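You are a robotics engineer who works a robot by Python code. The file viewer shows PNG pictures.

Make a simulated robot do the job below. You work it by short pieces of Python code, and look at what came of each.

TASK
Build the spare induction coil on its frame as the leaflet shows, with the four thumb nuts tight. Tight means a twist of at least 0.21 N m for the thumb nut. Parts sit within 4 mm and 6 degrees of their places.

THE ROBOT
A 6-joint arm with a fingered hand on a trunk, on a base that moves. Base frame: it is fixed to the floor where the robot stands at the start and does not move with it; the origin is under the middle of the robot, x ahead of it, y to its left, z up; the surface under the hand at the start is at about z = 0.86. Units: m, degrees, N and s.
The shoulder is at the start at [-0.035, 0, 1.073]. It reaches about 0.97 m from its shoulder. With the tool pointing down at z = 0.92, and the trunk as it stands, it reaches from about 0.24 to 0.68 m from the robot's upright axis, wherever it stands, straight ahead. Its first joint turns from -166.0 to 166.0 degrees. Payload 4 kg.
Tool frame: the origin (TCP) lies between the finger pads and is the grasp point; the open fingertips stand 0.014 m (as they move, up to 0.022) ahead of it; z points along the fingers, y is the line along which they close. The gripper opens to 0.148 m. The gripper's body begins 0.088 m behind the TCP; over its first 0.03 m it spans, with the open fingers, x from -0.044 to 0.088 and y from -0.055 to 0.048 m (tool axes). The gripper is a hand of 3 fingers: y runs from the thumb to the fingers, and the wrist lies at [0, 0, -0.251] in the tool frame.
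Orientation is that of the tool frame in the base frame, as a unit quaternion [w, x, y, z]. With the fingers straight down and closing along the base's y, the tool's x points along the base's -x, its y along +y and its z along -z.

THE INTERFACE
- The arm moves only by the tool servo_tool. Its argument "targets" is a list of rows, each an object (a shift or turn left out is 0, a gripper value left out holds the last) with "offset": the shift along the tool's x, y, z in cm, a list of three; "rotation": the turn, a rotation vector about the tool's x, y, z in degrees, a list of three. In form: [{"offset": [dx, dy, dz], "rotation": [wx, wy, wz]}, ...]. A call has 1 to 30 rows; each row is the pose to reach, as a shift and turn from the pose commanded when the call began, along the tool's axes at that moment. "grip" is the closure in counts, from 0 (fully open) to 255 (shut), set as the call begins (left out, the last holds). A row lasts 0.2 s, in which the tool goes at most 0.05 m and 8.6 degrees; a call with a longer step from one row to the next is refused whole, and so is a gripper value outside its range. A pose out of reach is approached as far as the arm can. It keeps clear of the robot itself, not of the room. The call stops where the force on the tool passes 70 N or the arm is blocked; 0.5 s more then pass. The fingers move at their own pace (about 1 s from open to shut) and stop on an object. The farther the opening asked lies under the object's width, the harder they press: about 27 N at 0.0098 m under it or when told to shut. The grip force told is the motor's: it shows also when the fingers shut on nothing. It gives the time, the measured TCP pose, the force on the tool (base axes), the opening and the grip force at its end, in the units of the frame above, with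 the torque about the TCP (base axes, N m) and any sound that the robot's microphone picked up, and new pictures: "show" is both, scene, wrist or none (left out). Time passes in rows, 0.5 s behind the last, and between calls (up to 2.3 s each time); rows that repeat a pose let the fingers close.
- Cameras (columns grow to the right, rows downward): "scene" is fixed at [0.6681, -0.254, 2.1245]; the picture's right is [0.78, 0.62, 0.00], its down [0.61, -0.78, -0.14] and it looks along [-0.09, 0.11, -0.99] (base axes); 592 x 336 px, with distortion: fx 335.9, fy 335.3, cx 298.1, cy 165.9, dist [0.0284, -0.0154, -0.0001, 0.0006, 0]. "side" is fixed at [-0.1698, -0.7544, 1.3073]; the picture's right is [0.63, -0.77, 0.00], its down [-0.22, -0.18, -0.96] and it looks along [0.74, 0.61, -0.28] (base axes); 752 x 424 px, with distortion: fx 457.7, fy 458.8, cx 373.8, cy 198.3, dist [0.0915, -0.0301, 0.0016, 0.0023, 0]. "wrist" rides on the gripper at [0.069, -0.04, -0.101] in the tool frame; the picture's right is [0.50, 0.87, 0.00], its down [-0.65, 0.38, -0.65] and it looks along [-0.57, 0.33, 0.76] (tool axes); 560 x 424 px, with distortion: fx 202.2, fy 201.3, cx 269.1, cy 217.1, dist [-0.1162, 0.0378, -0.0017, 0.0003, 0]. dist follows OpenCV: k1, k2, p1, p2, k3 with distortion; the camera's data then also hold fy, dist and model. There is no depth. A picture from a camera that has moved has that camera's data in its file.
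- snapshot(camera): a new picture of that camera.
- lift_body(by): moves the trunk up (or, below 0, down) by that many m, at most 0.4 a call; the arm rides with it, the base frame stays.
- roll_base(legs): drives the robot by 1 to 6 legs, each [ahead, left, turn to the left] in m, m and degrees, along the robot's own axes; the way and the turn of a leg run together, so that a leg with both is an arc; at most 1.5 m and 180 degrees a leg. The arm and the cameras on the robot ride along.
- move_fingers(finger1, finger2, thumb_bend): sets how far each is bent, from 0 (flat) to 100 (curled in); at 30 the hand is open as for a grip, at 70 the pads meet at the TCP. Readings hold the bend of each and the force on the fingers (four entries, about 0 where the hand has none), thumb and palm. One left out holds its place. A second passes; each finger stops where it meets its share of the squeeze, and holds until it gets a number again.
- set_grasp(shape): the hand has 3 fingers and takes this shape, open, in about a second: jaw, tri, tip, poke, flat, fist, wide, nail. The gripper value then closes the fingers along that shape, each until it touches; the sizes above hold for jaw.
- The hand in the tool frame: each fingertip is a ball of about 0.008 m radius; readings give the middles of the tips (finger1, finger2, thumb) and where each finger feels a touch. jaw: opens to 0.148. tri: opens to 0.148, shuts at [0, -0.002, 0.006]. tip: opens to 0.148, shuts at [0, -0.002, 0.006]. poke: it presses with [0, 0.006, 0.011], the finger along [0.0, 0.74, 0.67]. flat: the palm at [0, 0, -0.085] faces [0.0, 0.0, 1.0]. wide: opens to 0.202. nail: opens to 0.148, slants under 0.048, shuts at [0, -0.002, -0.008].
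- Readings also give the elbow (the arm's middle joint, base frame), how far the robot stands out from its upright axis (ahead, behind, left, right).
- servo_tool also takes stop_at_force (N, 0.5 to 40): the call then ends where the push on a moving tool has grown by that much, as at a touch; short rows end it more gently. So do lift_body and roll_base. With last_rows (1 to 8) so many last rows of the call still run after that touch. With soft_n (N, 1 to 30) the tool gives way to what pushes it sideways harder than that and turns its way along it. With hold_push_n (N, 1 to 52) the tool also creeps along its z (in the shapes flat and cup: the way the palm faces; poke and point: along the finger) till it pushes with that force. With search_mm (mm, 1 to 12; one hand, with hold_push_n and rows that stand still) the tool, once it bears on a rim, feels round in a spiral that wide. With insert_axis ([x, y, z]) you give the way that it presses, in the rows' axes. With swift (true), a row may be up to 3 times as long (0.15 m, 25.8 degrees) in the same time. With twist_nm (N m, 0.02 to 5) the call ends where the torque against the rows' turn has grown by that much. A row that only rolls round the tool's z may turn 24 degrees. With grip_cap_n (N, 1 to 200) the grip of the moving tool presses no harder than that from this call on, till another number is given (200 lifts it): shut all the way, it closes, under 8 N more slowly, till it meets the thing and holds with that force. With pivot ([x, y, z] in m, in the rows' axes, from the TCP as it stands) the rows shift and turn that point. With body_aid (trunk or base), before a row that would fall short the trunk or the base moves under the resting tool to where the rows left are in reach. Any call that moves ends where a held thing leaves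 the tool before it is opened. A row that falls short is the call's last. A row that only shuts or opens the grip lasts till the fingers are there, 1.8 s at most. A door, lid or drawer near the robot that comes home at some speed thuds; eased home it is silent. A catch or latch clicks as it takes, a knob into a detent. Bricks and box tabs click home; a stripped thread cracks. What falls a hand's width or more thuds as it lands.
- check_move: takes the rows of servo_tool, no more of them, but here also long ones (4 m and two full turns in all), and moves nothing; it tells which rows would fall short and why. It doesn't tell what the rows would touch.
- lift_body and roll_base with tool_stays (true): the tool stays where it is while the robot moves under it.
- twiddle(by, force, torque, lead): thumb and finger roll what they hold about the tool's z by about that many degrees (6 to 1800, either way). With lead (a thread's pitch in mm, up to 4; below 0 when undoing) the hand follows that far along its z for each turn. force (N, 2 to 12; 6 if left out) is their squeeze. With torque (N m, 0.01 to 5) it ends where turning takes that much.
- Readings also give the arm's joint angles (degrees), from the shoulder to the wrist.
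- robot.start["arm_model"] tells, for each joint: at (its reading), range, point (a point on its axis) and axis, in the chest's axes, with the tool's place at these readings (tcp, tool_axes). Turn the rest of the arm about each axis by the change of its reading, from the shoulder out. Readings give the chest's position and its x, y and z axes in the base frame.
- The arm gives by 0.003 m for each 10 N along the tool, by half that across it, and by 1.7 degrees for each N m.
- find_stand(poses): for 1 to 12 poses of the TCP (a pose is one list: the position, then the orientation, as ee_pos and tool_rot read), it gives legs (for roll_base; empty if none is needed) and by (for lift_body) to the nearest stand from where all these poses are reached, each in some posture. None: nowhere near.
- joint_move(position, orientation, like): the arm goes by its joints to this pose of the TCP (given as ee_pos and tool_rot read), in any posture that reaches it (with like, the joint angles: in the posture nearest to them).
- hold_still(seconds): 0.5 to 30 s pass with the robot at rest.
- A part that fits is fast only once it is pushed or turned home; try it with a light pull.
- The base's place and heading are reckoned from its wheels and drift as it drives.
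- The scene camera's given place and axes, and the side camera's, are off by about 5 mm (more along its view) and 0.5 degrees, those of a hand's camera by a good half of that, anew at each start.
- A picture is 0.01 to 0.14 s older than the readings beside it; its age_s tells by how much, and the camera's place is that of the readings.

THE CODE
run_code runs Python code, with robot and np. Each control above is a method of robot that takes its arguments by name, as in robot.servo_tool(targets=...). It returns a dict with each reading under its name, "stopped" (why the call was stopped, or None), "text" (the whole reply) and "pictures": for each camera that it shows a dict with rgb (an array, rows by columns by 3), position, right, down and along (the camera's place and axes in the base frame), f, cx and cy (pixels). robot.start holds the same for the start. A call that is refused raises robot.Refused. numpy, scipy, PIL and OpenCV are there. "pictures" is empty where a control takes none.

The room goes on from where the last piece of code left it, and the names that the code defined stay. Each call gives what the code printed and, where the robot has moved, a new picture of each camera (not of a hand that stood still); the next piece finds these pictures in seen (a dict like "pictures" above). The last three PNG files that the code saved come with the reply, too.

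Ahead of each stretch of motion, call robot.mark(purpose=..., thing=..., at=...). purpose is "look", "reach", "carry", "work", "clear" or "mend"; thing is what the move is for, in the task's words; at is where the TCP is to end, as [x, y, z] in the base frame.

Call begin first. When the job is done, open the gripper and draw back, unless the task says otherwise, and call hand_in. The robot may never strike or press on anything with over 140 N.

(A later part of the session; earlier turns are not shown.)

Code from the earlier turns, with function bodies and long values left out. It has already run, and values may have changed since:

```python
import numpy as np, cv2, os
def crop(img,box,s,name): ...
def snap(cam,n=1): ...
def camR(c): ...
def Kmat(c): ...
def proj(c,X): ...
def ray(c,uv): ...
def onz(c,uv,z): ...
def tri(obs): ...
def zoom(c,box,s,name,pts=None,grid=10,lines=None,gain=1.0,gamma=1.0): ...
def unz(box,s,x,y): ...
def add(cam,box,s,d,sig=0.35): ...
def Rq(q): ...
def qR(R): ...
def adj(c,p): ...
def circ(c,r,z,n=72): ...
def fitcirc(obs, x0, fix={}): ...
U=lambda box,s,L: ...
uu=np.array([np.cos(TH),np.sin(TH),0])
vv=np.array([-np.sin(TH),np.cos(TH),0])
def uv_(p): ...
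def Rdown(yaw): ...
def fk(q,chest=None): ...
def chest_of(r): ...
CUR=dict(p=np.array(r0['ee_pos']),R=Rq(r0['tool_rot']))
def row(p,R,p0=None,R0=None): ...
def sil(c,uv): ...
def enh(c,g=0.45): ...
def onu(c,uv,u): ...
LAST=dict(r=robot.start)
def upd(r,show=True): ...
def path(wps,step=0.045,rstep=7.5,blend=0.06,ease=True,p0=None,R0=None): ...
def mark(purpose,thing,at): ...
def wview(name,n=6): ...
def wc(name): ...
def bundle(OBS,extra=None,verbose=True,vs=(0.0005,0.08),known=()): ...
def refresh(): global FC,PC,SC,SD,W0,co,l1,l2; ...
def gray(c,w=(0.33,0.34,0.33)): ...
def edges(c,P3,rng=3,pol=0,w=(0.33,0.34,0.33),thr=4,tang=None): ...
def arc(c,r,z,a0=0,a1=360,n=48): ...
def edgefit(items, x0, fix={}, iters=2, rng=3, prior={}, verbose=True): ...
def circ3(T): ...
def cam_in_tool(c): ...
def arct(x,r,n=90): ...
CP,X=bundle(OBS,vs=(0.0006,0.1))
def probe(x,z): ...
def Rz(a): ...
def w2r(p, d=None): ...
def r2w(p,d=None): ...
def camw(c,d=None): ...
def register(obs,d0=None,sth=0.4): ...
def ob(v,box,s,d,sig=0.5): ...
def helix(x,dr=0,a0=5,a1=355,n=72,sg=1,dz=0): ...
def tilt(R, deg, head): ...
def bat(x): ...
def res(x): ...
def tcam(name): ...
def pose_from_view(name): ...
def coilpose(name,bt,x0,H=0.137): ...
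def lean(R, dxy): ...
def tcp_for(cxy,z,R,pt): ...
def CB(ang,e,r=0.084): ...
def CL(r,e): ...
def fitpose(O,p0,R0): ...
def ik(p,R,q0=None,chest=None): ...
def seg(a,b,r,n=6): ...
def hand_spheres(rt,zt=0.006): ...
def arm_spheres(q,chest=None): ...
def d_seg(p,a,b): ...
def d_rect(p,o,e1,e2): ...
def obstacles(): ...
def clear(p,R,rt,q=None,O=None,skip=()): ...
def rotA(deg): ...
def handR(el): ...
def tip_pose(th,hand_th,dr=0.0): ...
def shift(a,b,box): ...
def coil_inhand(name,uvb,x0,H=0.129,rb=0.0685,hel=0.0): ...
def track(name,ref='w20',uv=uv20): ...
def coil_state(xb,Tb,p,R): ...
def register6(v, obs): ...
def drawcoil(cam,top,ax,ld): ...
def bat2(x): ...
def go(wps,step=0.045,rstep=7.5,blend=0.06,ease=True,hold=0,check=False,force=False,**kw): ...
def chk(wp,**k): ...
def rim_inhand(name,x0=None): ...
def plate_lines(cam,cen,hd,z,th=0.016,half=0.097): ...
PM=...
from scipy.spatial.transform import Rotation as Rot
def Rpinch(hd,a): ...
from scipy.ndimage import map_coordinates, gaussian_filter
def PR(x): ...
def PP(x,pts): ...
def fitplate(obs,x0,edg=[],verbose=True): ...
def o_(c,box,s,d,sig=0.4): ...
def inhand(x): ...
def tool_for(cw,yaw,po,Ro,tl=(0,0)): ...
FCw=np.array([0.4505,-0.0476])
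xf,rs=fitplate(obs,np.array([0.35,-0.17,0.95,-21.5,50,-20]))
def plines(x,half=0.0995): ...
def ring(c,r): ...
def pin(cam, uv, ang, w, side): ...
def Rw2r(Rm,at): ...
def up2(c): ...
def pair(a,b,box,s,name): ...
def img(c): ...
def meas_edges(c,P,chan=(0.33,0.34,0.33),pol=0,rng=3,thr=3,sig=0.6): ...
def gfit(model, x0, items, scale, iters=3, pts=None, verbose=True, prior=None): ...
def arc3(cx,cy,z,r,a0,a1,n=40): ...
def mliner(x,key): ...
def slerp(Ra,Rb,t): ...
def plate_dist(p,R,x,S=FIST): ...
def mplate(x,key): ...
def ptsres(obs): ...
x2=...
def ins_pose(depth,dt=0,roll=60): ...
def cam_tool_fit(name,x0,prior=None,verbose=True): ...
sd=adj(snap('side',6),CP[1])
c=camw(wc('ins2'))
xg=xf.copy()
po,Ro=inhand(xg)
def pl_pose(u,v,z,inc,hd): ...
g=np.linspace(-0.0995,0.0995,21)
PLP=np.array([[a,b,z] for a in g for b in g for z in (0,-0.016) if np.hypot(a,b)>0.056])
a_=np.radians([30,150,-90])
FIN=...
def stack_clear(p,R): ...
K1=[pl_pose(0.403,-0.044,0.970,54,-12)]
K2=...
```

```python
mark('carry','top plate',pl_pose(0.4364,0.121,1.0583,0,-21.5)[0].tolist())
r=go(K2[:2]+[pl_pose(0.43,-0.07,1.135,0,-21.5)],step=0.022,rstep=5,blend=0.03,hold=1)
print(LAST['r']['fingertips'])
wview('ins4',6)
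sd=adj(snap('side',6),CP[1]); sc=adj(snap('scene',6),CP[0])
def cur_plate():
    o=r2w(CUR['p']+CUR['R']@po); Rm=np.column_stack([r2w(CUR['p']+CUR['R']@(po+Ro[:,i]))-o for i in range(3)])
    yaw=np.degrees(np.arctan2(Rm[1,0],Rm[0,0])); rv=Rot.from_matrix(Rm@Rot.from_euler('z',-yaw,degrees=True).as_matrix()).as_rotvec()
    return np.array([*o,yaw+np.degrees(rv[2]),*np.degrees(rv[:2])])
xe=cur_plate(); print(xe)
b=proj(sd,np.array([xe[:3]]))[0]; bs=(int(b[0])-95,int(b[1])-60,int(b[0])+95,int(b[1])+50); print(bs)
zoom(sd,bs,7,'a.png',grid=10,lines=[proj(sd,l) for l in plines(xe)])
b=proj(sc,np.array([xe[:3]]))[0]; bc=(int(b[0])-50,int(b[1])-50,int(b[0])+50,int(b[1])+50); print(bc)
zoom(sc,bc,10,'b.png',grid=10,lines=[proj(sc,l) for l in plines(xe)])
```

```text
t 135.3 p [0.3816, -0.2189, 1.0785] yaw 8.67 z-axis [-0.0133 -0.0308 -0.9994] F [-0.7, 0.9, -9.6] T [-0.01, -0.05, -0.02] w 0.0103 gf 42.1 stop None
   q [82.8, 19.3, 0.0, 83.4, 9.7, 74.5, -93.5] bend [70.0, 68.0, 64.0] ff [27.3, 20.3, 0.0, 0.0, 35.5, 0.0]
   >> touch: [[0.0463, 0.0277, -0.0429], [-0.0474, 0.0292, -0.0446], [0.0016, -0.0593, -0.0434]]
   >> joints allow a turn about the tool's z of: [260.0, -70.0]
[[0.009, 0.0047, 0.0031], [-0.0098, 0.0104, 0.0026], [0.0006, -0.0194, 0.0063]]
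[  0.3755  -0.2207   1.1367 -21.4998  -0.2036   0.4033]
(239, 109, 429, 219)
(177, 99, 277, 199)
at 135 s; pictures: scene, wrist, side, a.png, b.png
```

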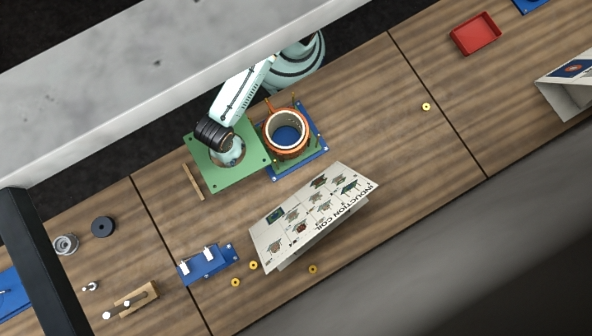

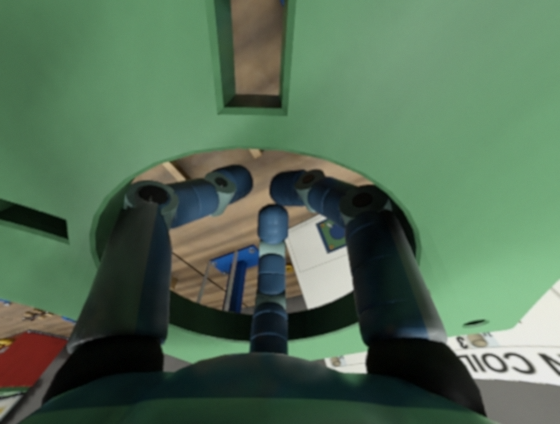

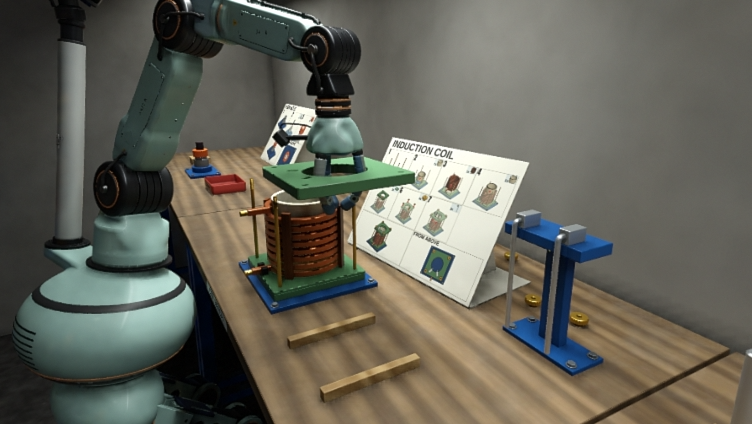

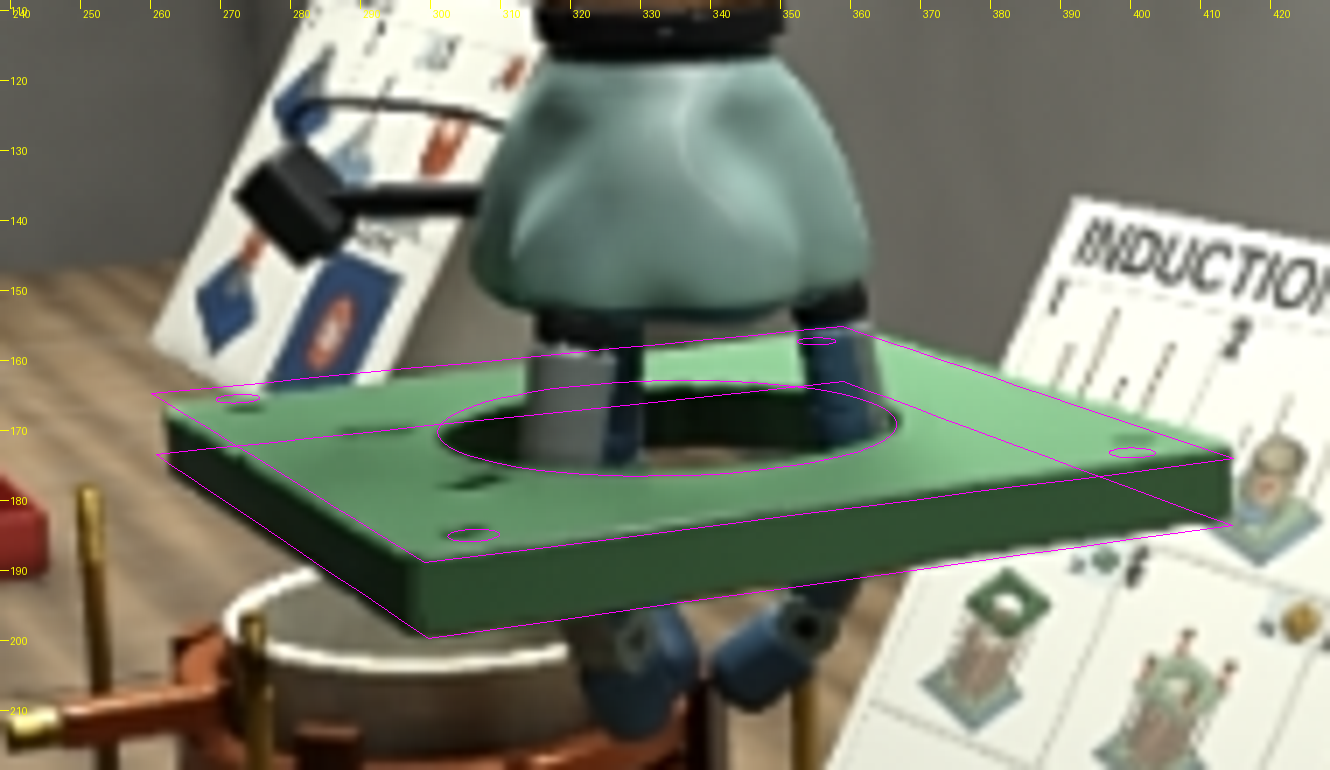

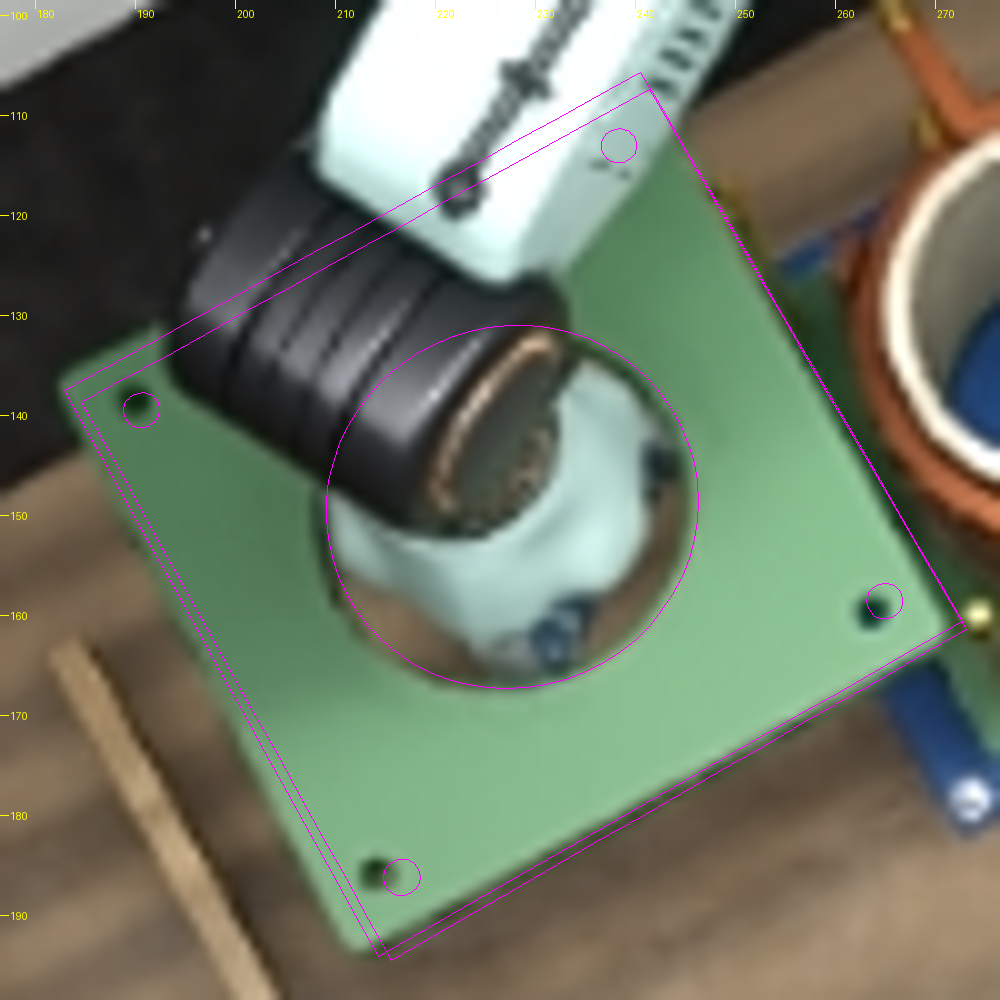

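```python
obs=o_(sd,bs,7,dict(hA=(466,532),hB=(246,409),hD=(1133,439)),0.3)+o_(sc,bc,10,dict(hA=(136,403),hC=(871,612),hD=(376,872)),0.2)
x1,rs=fitplate(obs,xe); print(rs.round(1))
G=dict(chan=(-0.8,1,-0.2),rng=1.5); Lm=dict(rng=1.5)
it=[(sc,('R',-0.085,0.085),G,0.4),(sc,('K',-0.085,0.085),G,0.4),(sd,('R',-0.085,0.085),Lm,0.4),(sd,('F',-0.085,0.085),Lm,0.4),(sd,('R',-0.085,0.085,-0.016),G,0.4),(sd,('F',-0.085,0.085,-0.016),G,0.4),(sd,('K',-0.085,0.0),G,0.4)]
x3,M=gfit(mplate,x1,it,[.001,.001,.001,.3,.3,.3],pts=ptsres(obs))
print(ptsres(obs)(x3).round(1))
print(pose_from_view('ins4')[0],CUR['p'])
zoom(sd,bs,7,'a.png',grid=10,lines=[proj(sd,l) for l in plines(x3)])
zoom(sc,bc,10,'b.png',grid=10,lines=[proj(sc,l) for l in plines(x3)])
```

```text
pose [  0.3737  -0.2232   1.1378 -22.9911  -1.8769  -0.29  ] sd [0.0004 0.0004 0.0004 0.1972 0.2071 0.2938] rms 0.96 tilt 1.9 toward 98.8
[-1.9  0.4 -0.3 -0.1  0.2 -0.3 -1.3 -0.1  0.4  0.5  1.   2. ]
x [  0.3746  -0.2244   1.1363 -23.1834  -2.2797  -0.1722] n [25, 25, 25, 25, 25, 16, 25] med|r| 0.26 sd [0.0002 0.0002 0.0002 0.1357 0.1048 0.0695]
[ 0.7  2.6  3.2  3.9  3.1  1.6 -0.8  2.1  0.3  4.2  0.6  4.5]
[ 0.3818 -0.2203  1.0778] [ 0.3816 -0.2189  1.0785]
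at 135 s; pictures: a.png, b.png
```

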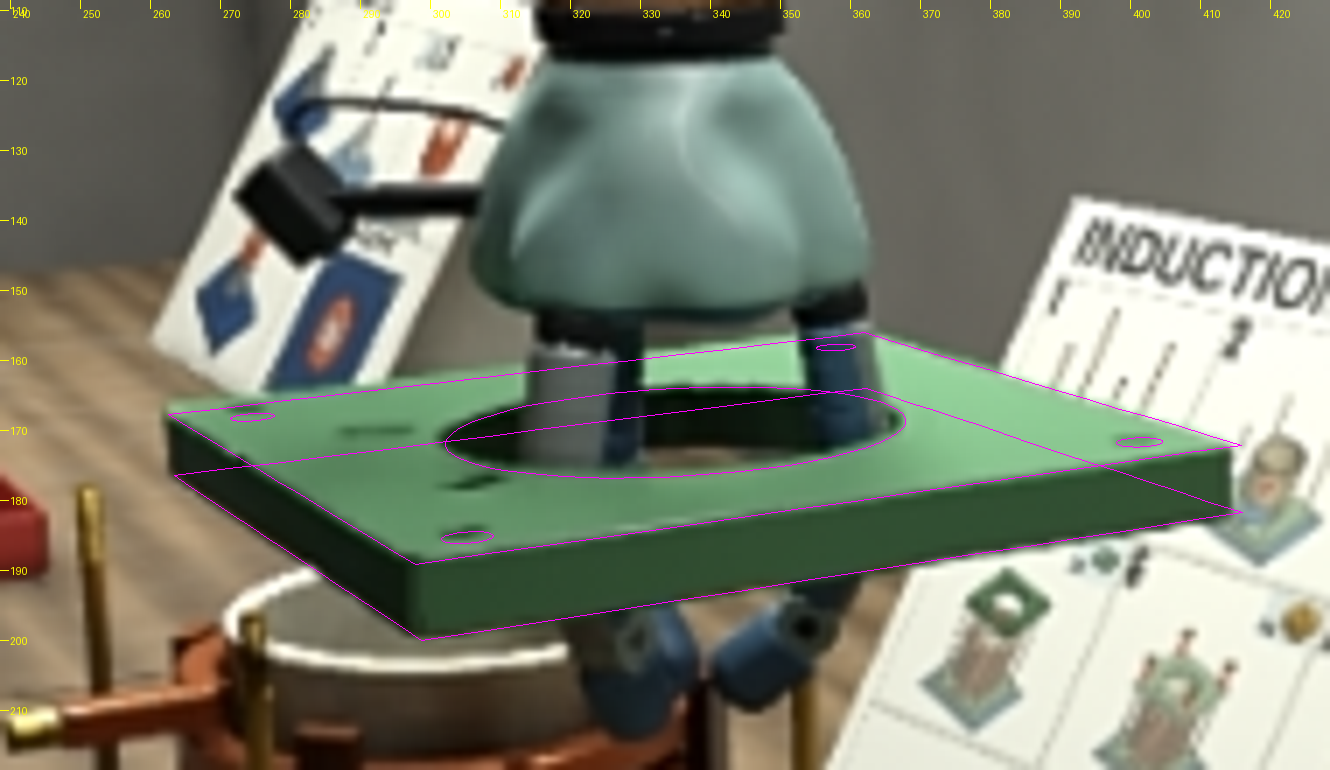

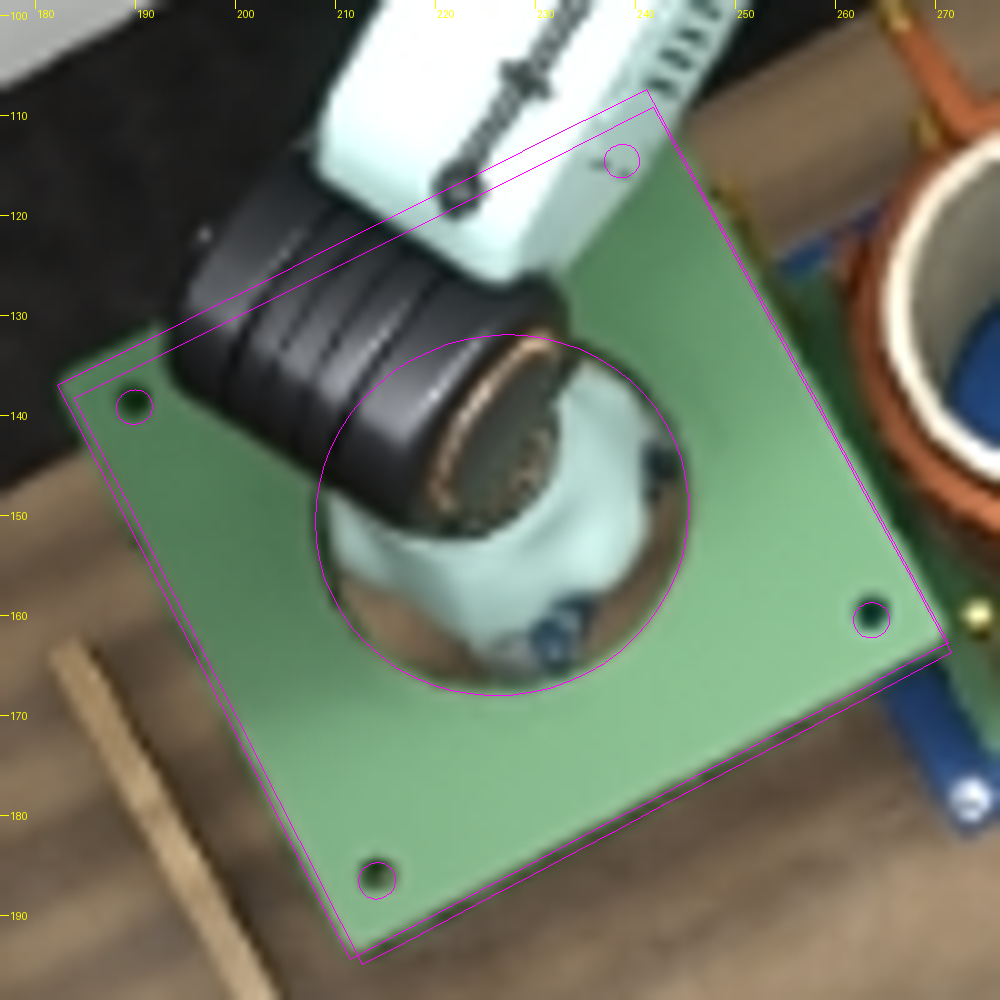

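```python
pv,Rv=pose_from_view('ins4')
CUR['p'],CUR['R']=pv.copy(),Rv.copy()
po,Ro=inhand(x1); print(po)
K3=[pl_pose(0.4364,0.02,1.145,0,-21.5),tool_for([*FCw,1.145],-21.5,po,Ro),tool_for([*FCw,1.100],-21.5,po,Ro)]
r=go(K3,step=0.028,rstep=5,blend=0.025,hold=2)
print(K3[-1][0])
def look_plate(name):
    global sd,sc,xe,bs,bc
    wview(name,6)
    pv,Rv=pose_from_view(name); CUR['p'],CUR['R']=pv.copy(),Rv.copy()
    sd=adj(snap('side',10),CP[1]); sc=adj(snap('scene',10),CP[0])
    xe=cur_plate(); print('expected',xe)
    bs=(225,140,385,225); bc=(230,80,330,180)
    zoom(sd,bs,9,'a.png',grid=10)
    zoom(sc,bc,11,'b.png',grid=10)
look_plate('ov1')
```

```text
[ 0.0006 -0.0065 -0.06  ]
t 137.8 p [0.4586, -0.0425, 1.0387] yaw 10.14 z-axis [-0.0187  0.0026 -0.9998] F [0.8, -0.3, -9.6] T [0.03, -0.03, 0.0] w 0.0109 gf 40.4 stop None
   q [66.1, -1.2, 0.0, 113.9, 9.6, 63.8, -80.1] bend [70.0, 68.0, 64.0] ff [26.8, 19.6, 0.1, 0.0, 34.5, 0.0]
   >> mean force: [-0.29, -0.64, -9.97]
   >> touch: [[0.0465, 0.0284, -0.0425], [-0.0468, 0.0287, -0.0437], [0.0009, -0.0583, -0.0426]]
   >> joints allow a turn about the tool's z of: [250.0, -90.0]
[ 0.4585 -0.0427  1.0399]
expected [  0.4495  -0.0481   1.0995 -21.4923  -0.068    0.0268]
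at 138 s; pictures: scene, wrist, side, a.png, b.png
```

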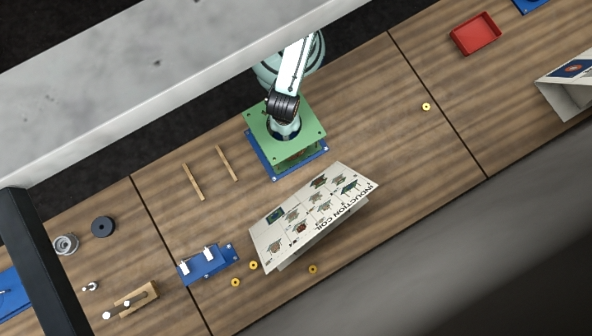

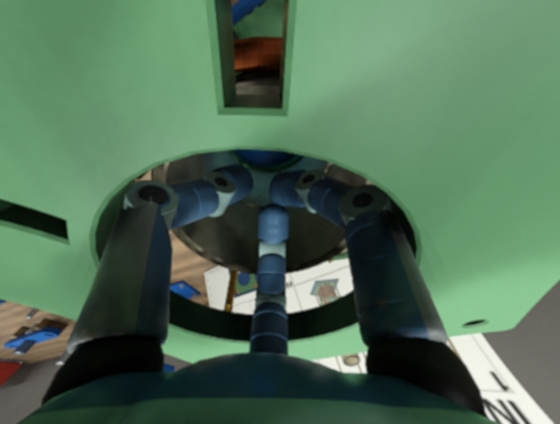

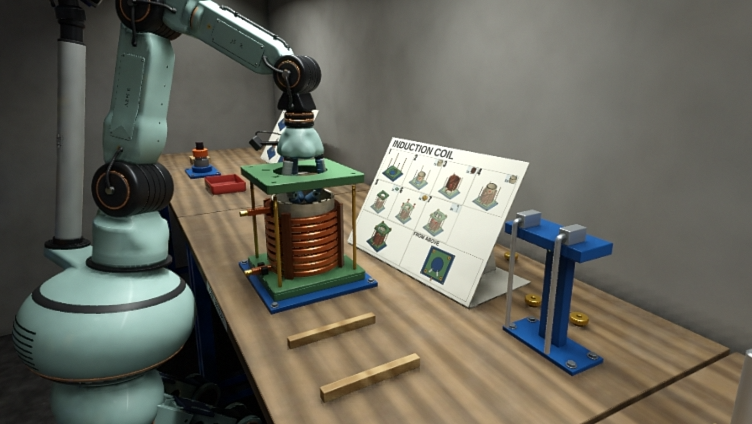

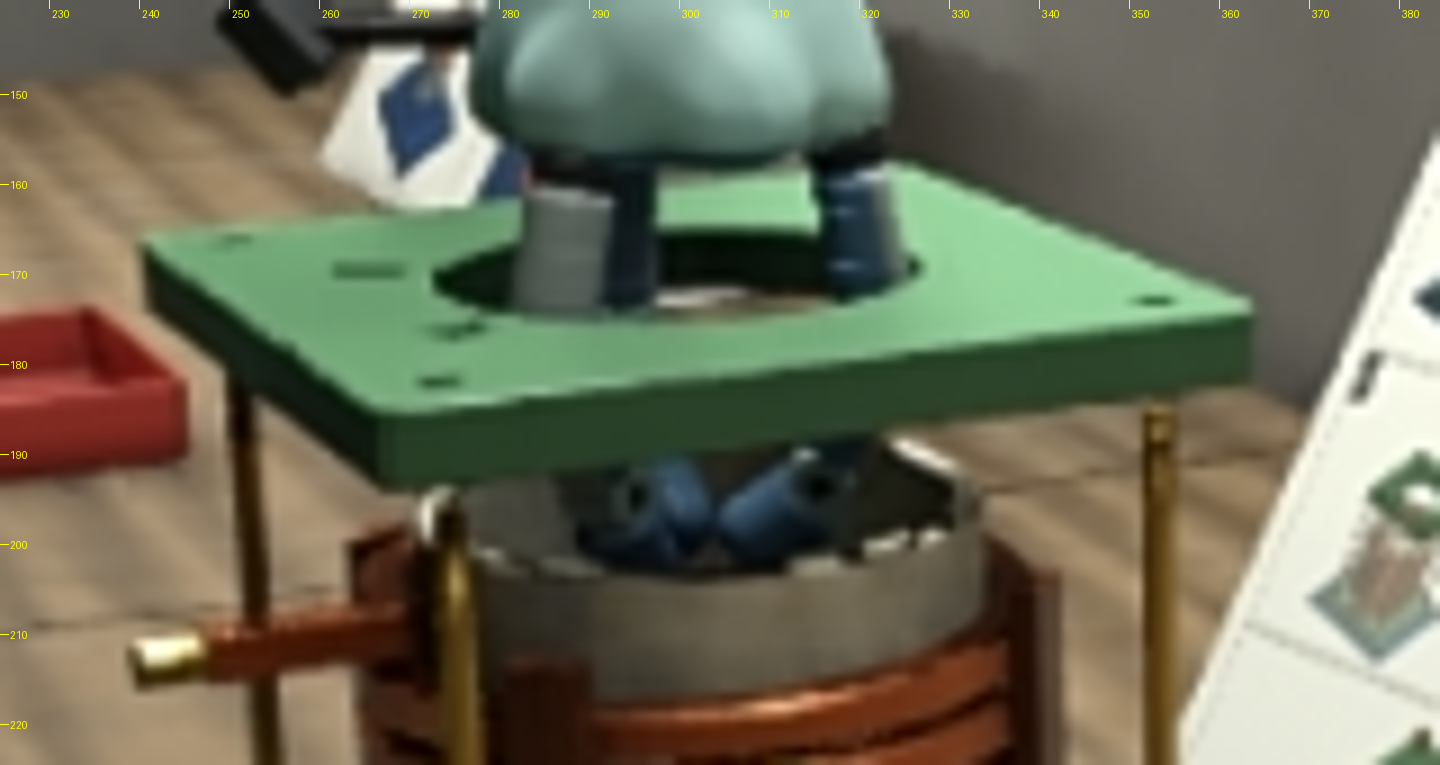

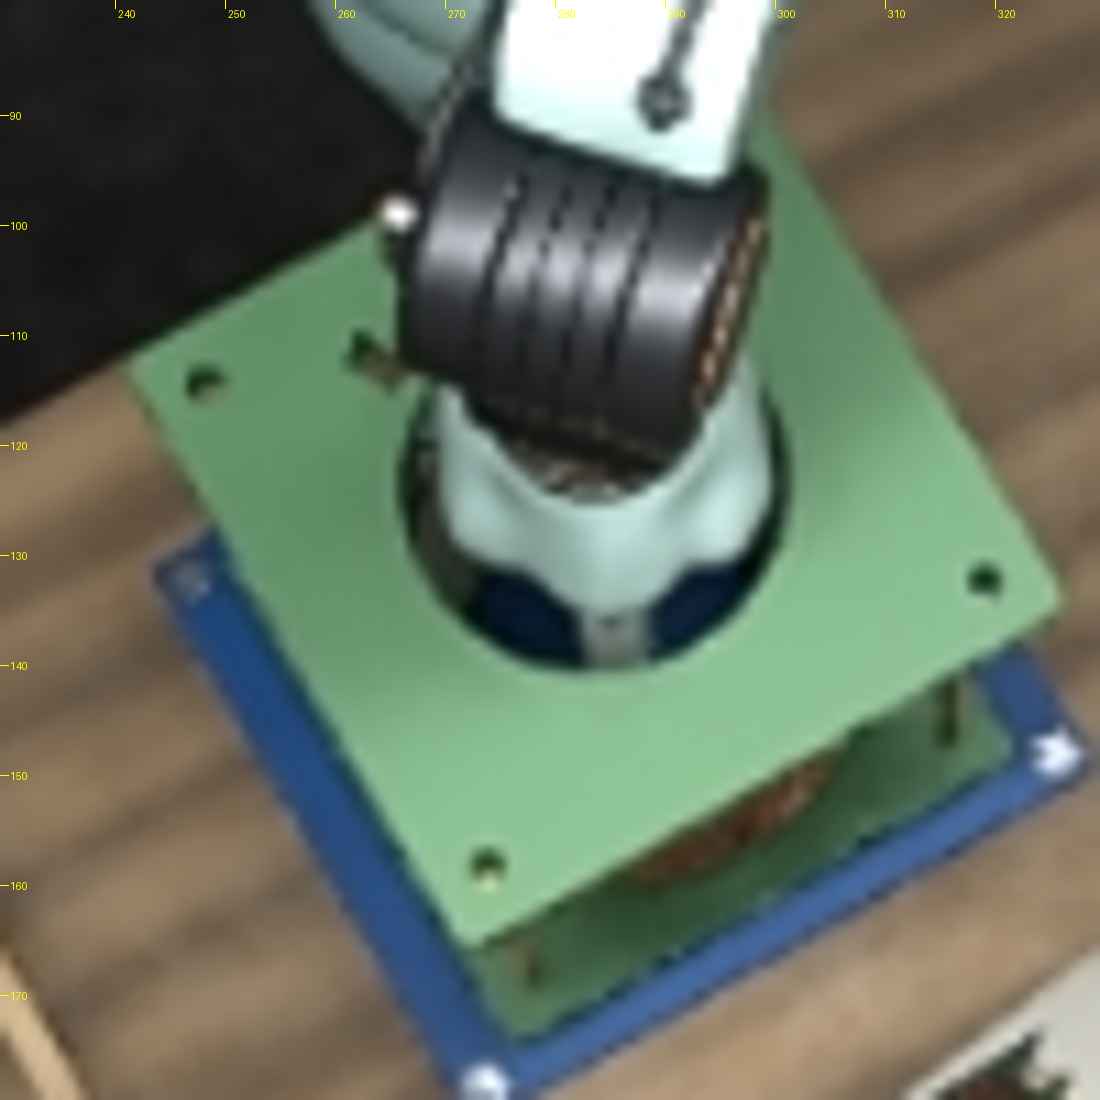

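```python
def blob(c,uv0,rx,ry,chan=(0,1,0),dark=True):
    I=img(c)@np.array(chan,float); uv=np.array(uv0,float)
    for it in range(4):
        xs,ys=np.meshgrid(np.arange(-rx,rx+.01,.25),np.arange(-ry,ry+.01,.25))
        v=map_coordinates(I,[ys+uv[1],xs+uv[0]],order=1); e=(xs/rx)**2+(ys/ry)**2
        bg=np.median(v[(e>0.75)&(e<=1)]); w=np.clip((bg-v) if dark else (v-bg),0,None)*(e<=1); w=np.clip(w-0.15*w.max(),0,None)
        uv=uv+[(w*xs).sum()/w.sum(),(w*ys).sum()/w.sum()]
    return uv
obs=[]
for k,v in dict(hA=(439,382),hB=(231,239),hD=(1153,300)).items():
    u0=np.array(unz(bs,9,*v)); u1=blob(sd,u0,4.2,1.7); print(k,u0,u1); obs.append((sd,PM[k],(u0+u1)/2,0.25))
for k,v in dict(hA=(206,385),hC=(984,580),hD=(489,867)).items():
    u0=np.array(unz(bc,11,*v)); u1=blob(sc,u0,3,3); print(k,u0,u1); obs.append((sc,PM[k],u0,0.25))
x4,rs=fitplate(obs,xe); print(rs.round(1))
for k,v in dict(At=(453,530),Bt=(240,400),Dt=(1159,425)).items():
    u0=np.array(unz(bs,9,*v)); line=proj(sd,np.array([X[k],X[k]-[0,0,0.03]])); t_=(u0[1]-line[0,1])/(line[1,1]-line[0,1]); print(k,'rod resid px',u0[0]-(line[0,0]+t_*(line[1,0]-line[0,0])))
Hs=PP(x4,[PM['h'+k]+[0,0,-0.016] for k in 'ABCD'])
print(np.round((Hs-np.array([X[k+'t'] for k in 'ABCD']))*1000,1))
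zoom(sc,bc,11,'b.png',grid=10,lines=[proj(sc,l) for l in plines(x4)[2:]]+[proj(sc,arc3(X[k][0],X[k][1],1.0738,0.004,0,360)) for k in ('At','Ct','Dt')])
```

```text
hA [273.2778 181.9444] [273.309  181.9827]
hB [250.1667 166.0556] [250.2177 166.1614]
hD [352.6111 172.8333] [352.8396 172.9754]
hA [248.2273 114.5   ] [247.9845 114.2108]
hC [318.9545 132.2273] [319.09   132.2358]
hD [273.9545 158.3182] [273.8095 157.9574]
pose [  0.4509  -0.0471   1.0994 -21.5169  -0.0407   0.4789] sd [0.0005 0.0004 0.0004 0.2488 0.2111 0.2855] rms 0.62 tilt 0.48 toward 4.9
[-0.4  0.1 -1.3 -0.   0.2 -0.2 -0.3  0.1  0.9  1.2  0.1  0.7]
At rod resid px 0.4002906141286644
Bt rod resid px 0.04236162582768088
Dt rod resid px 0.10431116539530194
[[ 0.1  0.8 10.5]
 [ 0.4  0.1  9.9]
 [ 0.1  0.5  8.8]
 [ 0.2  0.8  9.3]]
at 138 s; pictures: b.png
```

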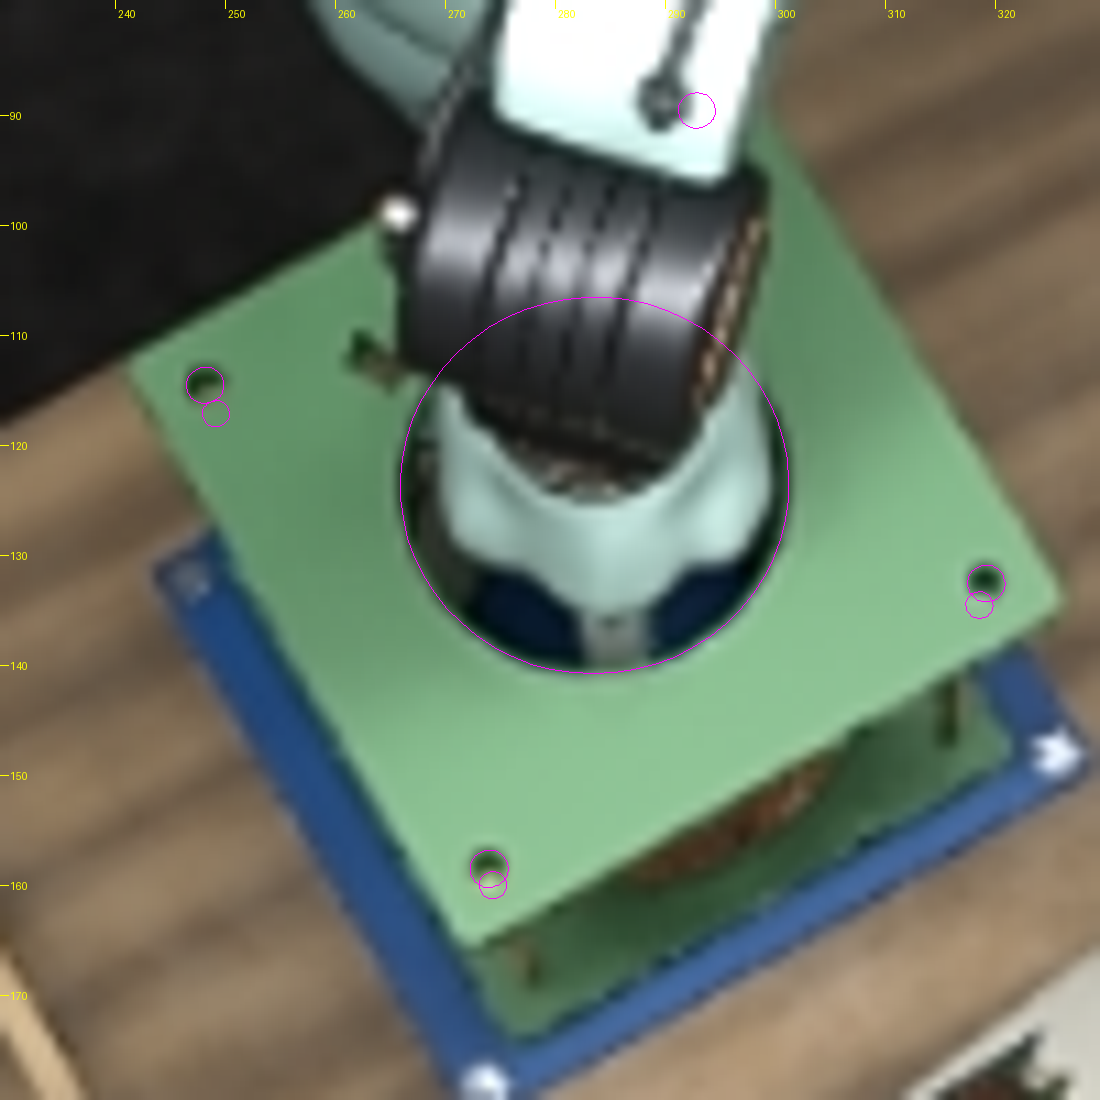

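```python
P0=CUR['p'].copy(); R0=CUR['R'].copy()
d=np.array([-0.0002,-0.0005,0])
rows=[row(P0+d+[0,0,-dz],R0) for dz in (0.004,0.008,0.011,0.014,0.018,0.023,0.028,0.033,0.037,0.040,0.043,0.045)]
r=robot.servo_tool(targets=rows,stop_at_force=6); upd(r)
print('down by',P0[2]-r['ee_pos'][2])
look_plate('ov2')
```

```text
t 139.1 p [0.4594, -0.0418, 1.0314] yaw 10.14 z-axis [-0.0187  0.0026 -0.9998] F [0.3, -0.4, -9.4] T [0.02, -0.05, -0.02] w 0.0109 gf 41.2 stop stopped in row 4: the force on the tool changed by as much as was asked; the commanded pose now lies on the row's line, as far along as the tool got
   q [65.9, -0.8, 0.0, 114.7, 9.7, 62.6, -80.1] bend [70.0, 68.0, 64.0] ff [27.6, 20.1, 0.1, 0.1, 35.2, 0.1]
   >> touch: [[0.0459, 0.0289, -0.0426], [-0.0474, 0.0289, -0.0437], [0.0011, -0.0589, -0.0432]]
   >> joints allow a turn about the tool's z of: [250.0, -90.0]
   >> stopped in row 4: the force on the tool changed by as much as was asked; the commanded pose now lies on the row's line, as far along as the tool got
down by 0.007987436767497025
expected [  0.4494  -0.047    1.0907 -21.401   -0.0098   0.0045]
at 139 s; pictures: scene, wrist, side, a.png, b.png
```

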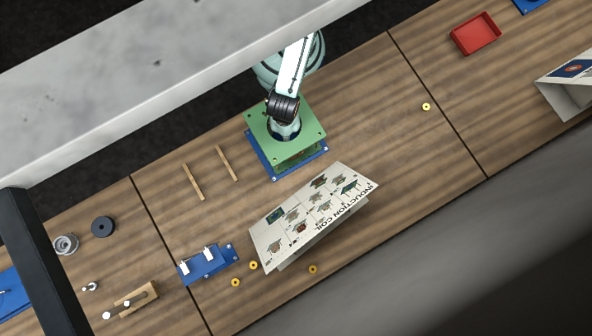

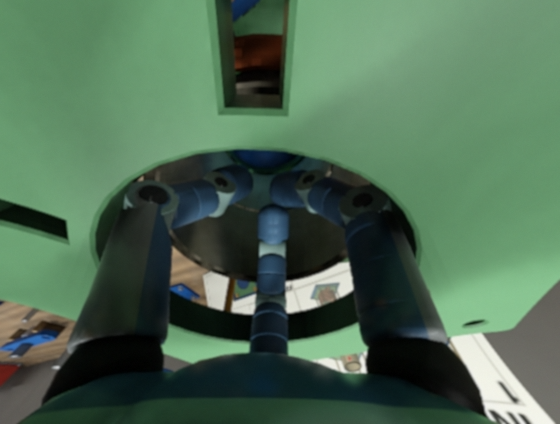

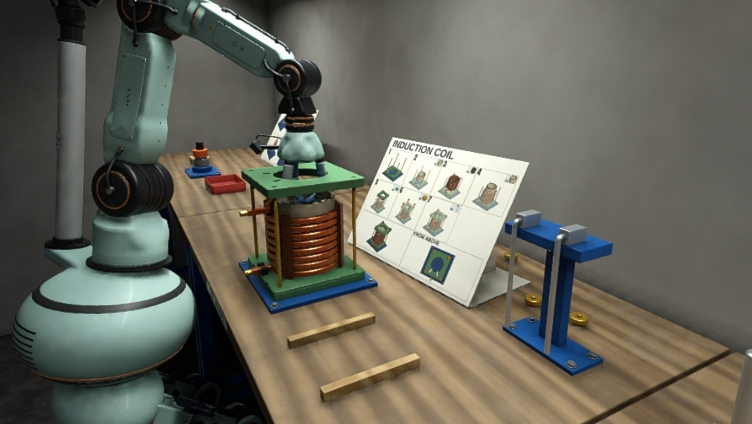

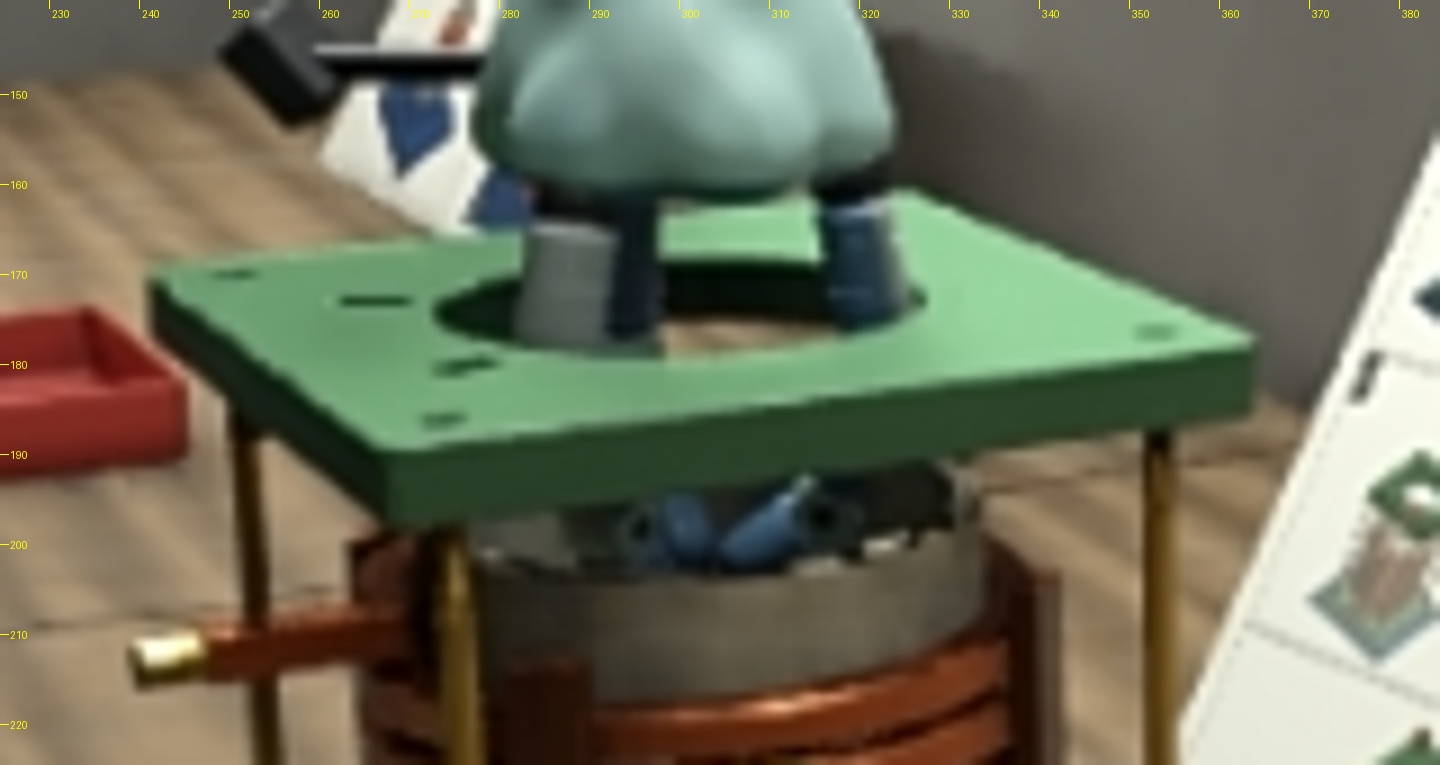

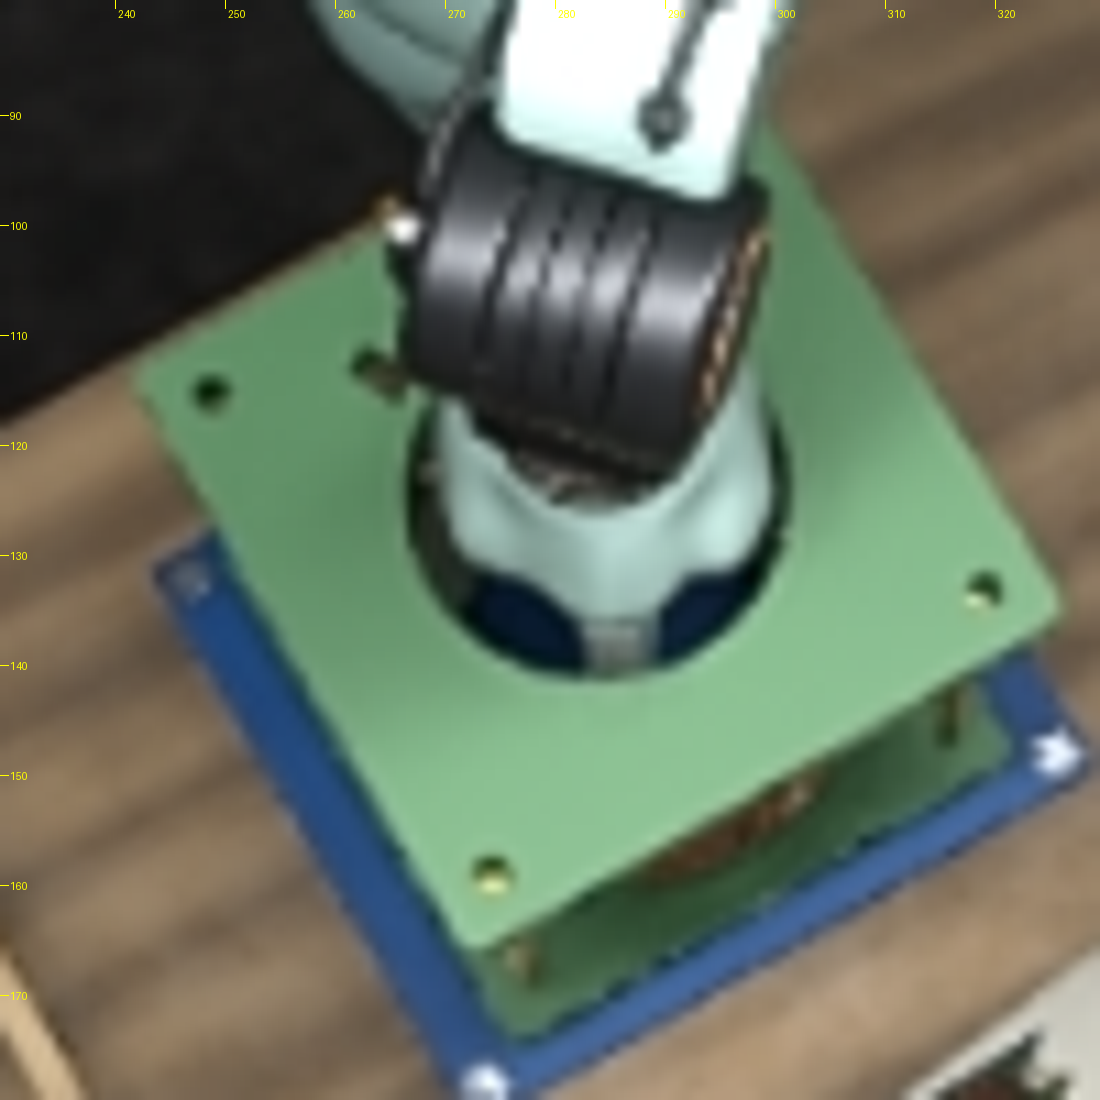

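```python
obs=[]
for k,v in dict(hA=(443,420),hB=(234,274),hD=(1155,332)).items():
    u0=np.array(unz(bs,9,*v)); u1=blob(sd,u0,4.2,1.7); print(k,u0,u1); obs.append((sd,PM[k],(u0+u1)/2,0.25))
for k,v in dict(hA=(211,392),hC=(983,592),hD=(493,876)).items():
    u0=np.array(unz(bc,11,*v)); obs.append((sc,PM[k],u0,0.25))
x5,rs=fitplate(obs,xe); print(rs.round(1))
Hs=PP(x5,[PM['h'+k]+[0,0,-0.016] for k in 'ABCD'])
print(np.round((Hs-np.array([X[k+'t'] for k in 'ABCD']))*1000,1))
# bore edge in the scene camera as a cross-check
xb,M=gfit(lambda x,key: arc3(x[0],x[1],x5[2],x[2],key[0],key[1]),[x5[0],x5[1],0.056],[(sc,(-170,-75),dict(chan=(0,1,0),rng=1.5),0.3),(sc,(-35,40),dict(chan=(0,1,0),rng=1.5),0.3)],[.001]*3)
print(xb[:2]-FCw)
zoom(sc,bc,11,'b.png',grid=10,lines=[proj(sc,l) for l in plines(x5)[2:]]+[proj(sc,arc3(X[k][0],X[k][1],1.0738,0.004,0,360)) for k in ('At','Ct','Dt')])
```

```text
hA [273.7222 186.1667] [273.6887 186.2211]
hB [250.5    169.9444] [250.6883 170.0266]
hD [352.8333 176.3889] [352.9448 176.4899]
pose [  0.4515  -0.0471   1.0913 -21.6408  -0.3049   0.3593] sd [0.0004 0.0005 0.0004 0.1898 0.2085 0.2827] rms 0.47 tilt 0.47 toward 40.3
[-0.3 -0.1 -0.4  0.   0.5  0.1 -0.   0.8  1.   0.2 -0.5 -0.5]
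[[0.6 0.9 2.4]
 [1.3 0.1 1.2]
 [0.8 0.1 0.7]
 [0.5 0.5 1.8]]
x [ 0.451  -0.0464  0.0564] n [38, 36] med|r| 0.29 sd [0.0002 0.0003 0.0002]
[0.0005 0.0012]
at 139 s; pictures: b.png
```

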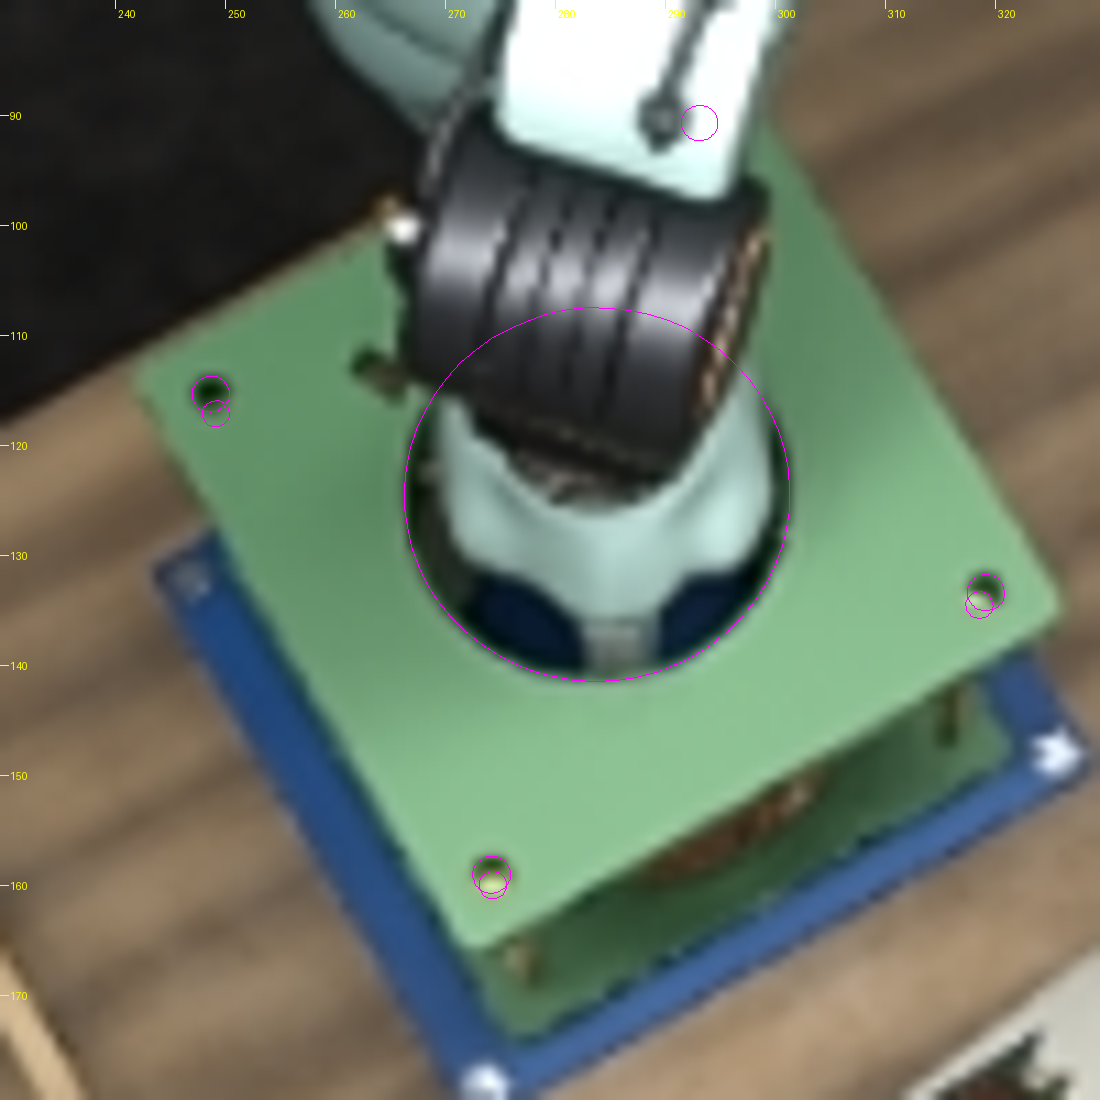

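```python
P0=CUR['p'].copy(); R0=CUR['R'].copy()
mark('work','top plate',(P0+[-0.0009,-0.0007,-0.033]).tolist())
r=robot.servo_tool(targets=[row(P0+[-0.0009,-0.0007,0],R0)]); upd(r)
ax=(R0.T@np.array([0,0,-1.0])).tolist()
r=robot.servo_tool(targets=[{"offset":[0,0,0]}]*10,hold_push_n=10,search_mm=3,insert_axis=ax); upd(r)
print(r['text'])
print('down by',P0[2]-r['ee_pos'][2])
look_plate('ov3')
```

```text
t 139.3 p [0.4594, -0.0418, 1.0314] yaw 10.14 z-axis [-0.0187  0.0026 -0.9998] F [-0.2, 0.5, -9.2] T [0.05, -0.03, -0.02] w 0.0109 gf 41.8 stop None
   q [65.9, -0.8, 0.0, 114.7, 9.7, 62.6, -80.1] bend [70.0, 68.0, 64.0] ff [27.7, 20.1, 0.0, 0.0, 35.3, 0.0]
   >> touch: [[0.0446, 0.0283, -0.0429], [-0.0466, 0.0289, -0.0446], [0.001, -0.0591, -0.0428]]
   >> joints allow a turn about the tool's z of: [250.0, -90.0]
t 158.5 p [0.4564, -0.0431, 1.0011] yaw 10.46 z-axis [-0.0118  0.0046 -0.9999] F [5.0, -4.5, -4.3] T [0.09, -0.19, 0.17] w 0.0131 gf 43.4 stop None
   q [65.7, 0.9, 0.0, 118.0, 10.7, 57.6, -81.6] bend [69.0, 68.0, 64.0] ff [28.5, 20.4, 0.0, 0.0, 38.1, 0.0]
   >> mean force: [-0.27, -0.42, -4.97]
   >> touch: [[0.0451, 0.0287, -0.0436], [-0.046, 0.0299, -0.0455], [0.0012, -0.059, -0.0438]]
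   >> joints allow a turn about the tool's z of: [250.0, -90.0]
   >> the tool went since the first touch: [-0.0016, 0.0001, -0.0009]
time: 158.5
ee_pos: [0.4564, -0.0431, 1.0011]
tool_rot: [-0.006, 0.64, 0.769, -0.002]
ft_force: [5.0, -4.5, -4.3]
mean force: [-0.27, -0.42, -4.97]
torque: [0.09, -0.19, 0.17]
width: 0.0131
finger_force: 43.4
shape: fingers
bend: [69.0, 68.0, 64.0]
finger forces: [28.5, 20.4, 0.0, 0.0, 38.1, 0.0]
fingertips: [[0.0089, 0.0068, 0.0034], [-0.0082, 0.0107, 0.0032], [0.0006, -0.0194, 0.0063]]
touch: [[0.0451, 0.0287, -0.0436], [-0.046, 0.0299, -0.0455], [0.0012, -0.059, -0.0438]]
joint angles: [65.7, 0.9, 0.0, 118.0, 10.7, 57.6, -81.6]
elbow: [0.3523, 0.2495, 1.4071]
joints allow a turn about the tool's z of: [250.0, -90.0]
the tool went since the first touch: [-0.0016, 0.0001, -0.0009]
trunk travel left (down, up): [-0.195, 0.122]
robot x, y, heading: [0.3044, 0.2859, 0.2]
stands out: [0.26, 0.309, 0.356, 0.388]
chest position: [0.2379, 0.2889, 1.0496]
chest axes: [[0.9834, 0.0019, -0.1815], [-0.0018, 1.0, 0.0009], [0.1815, -0.0005, 0.9834]]
down by 0.029544746010609302
expected [  0.4474  -0.0487   1.0607 -20.9412   0.0514  -0.3886]
at 158 s; pictures: scene, wrist, side, a.png, b.png
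```

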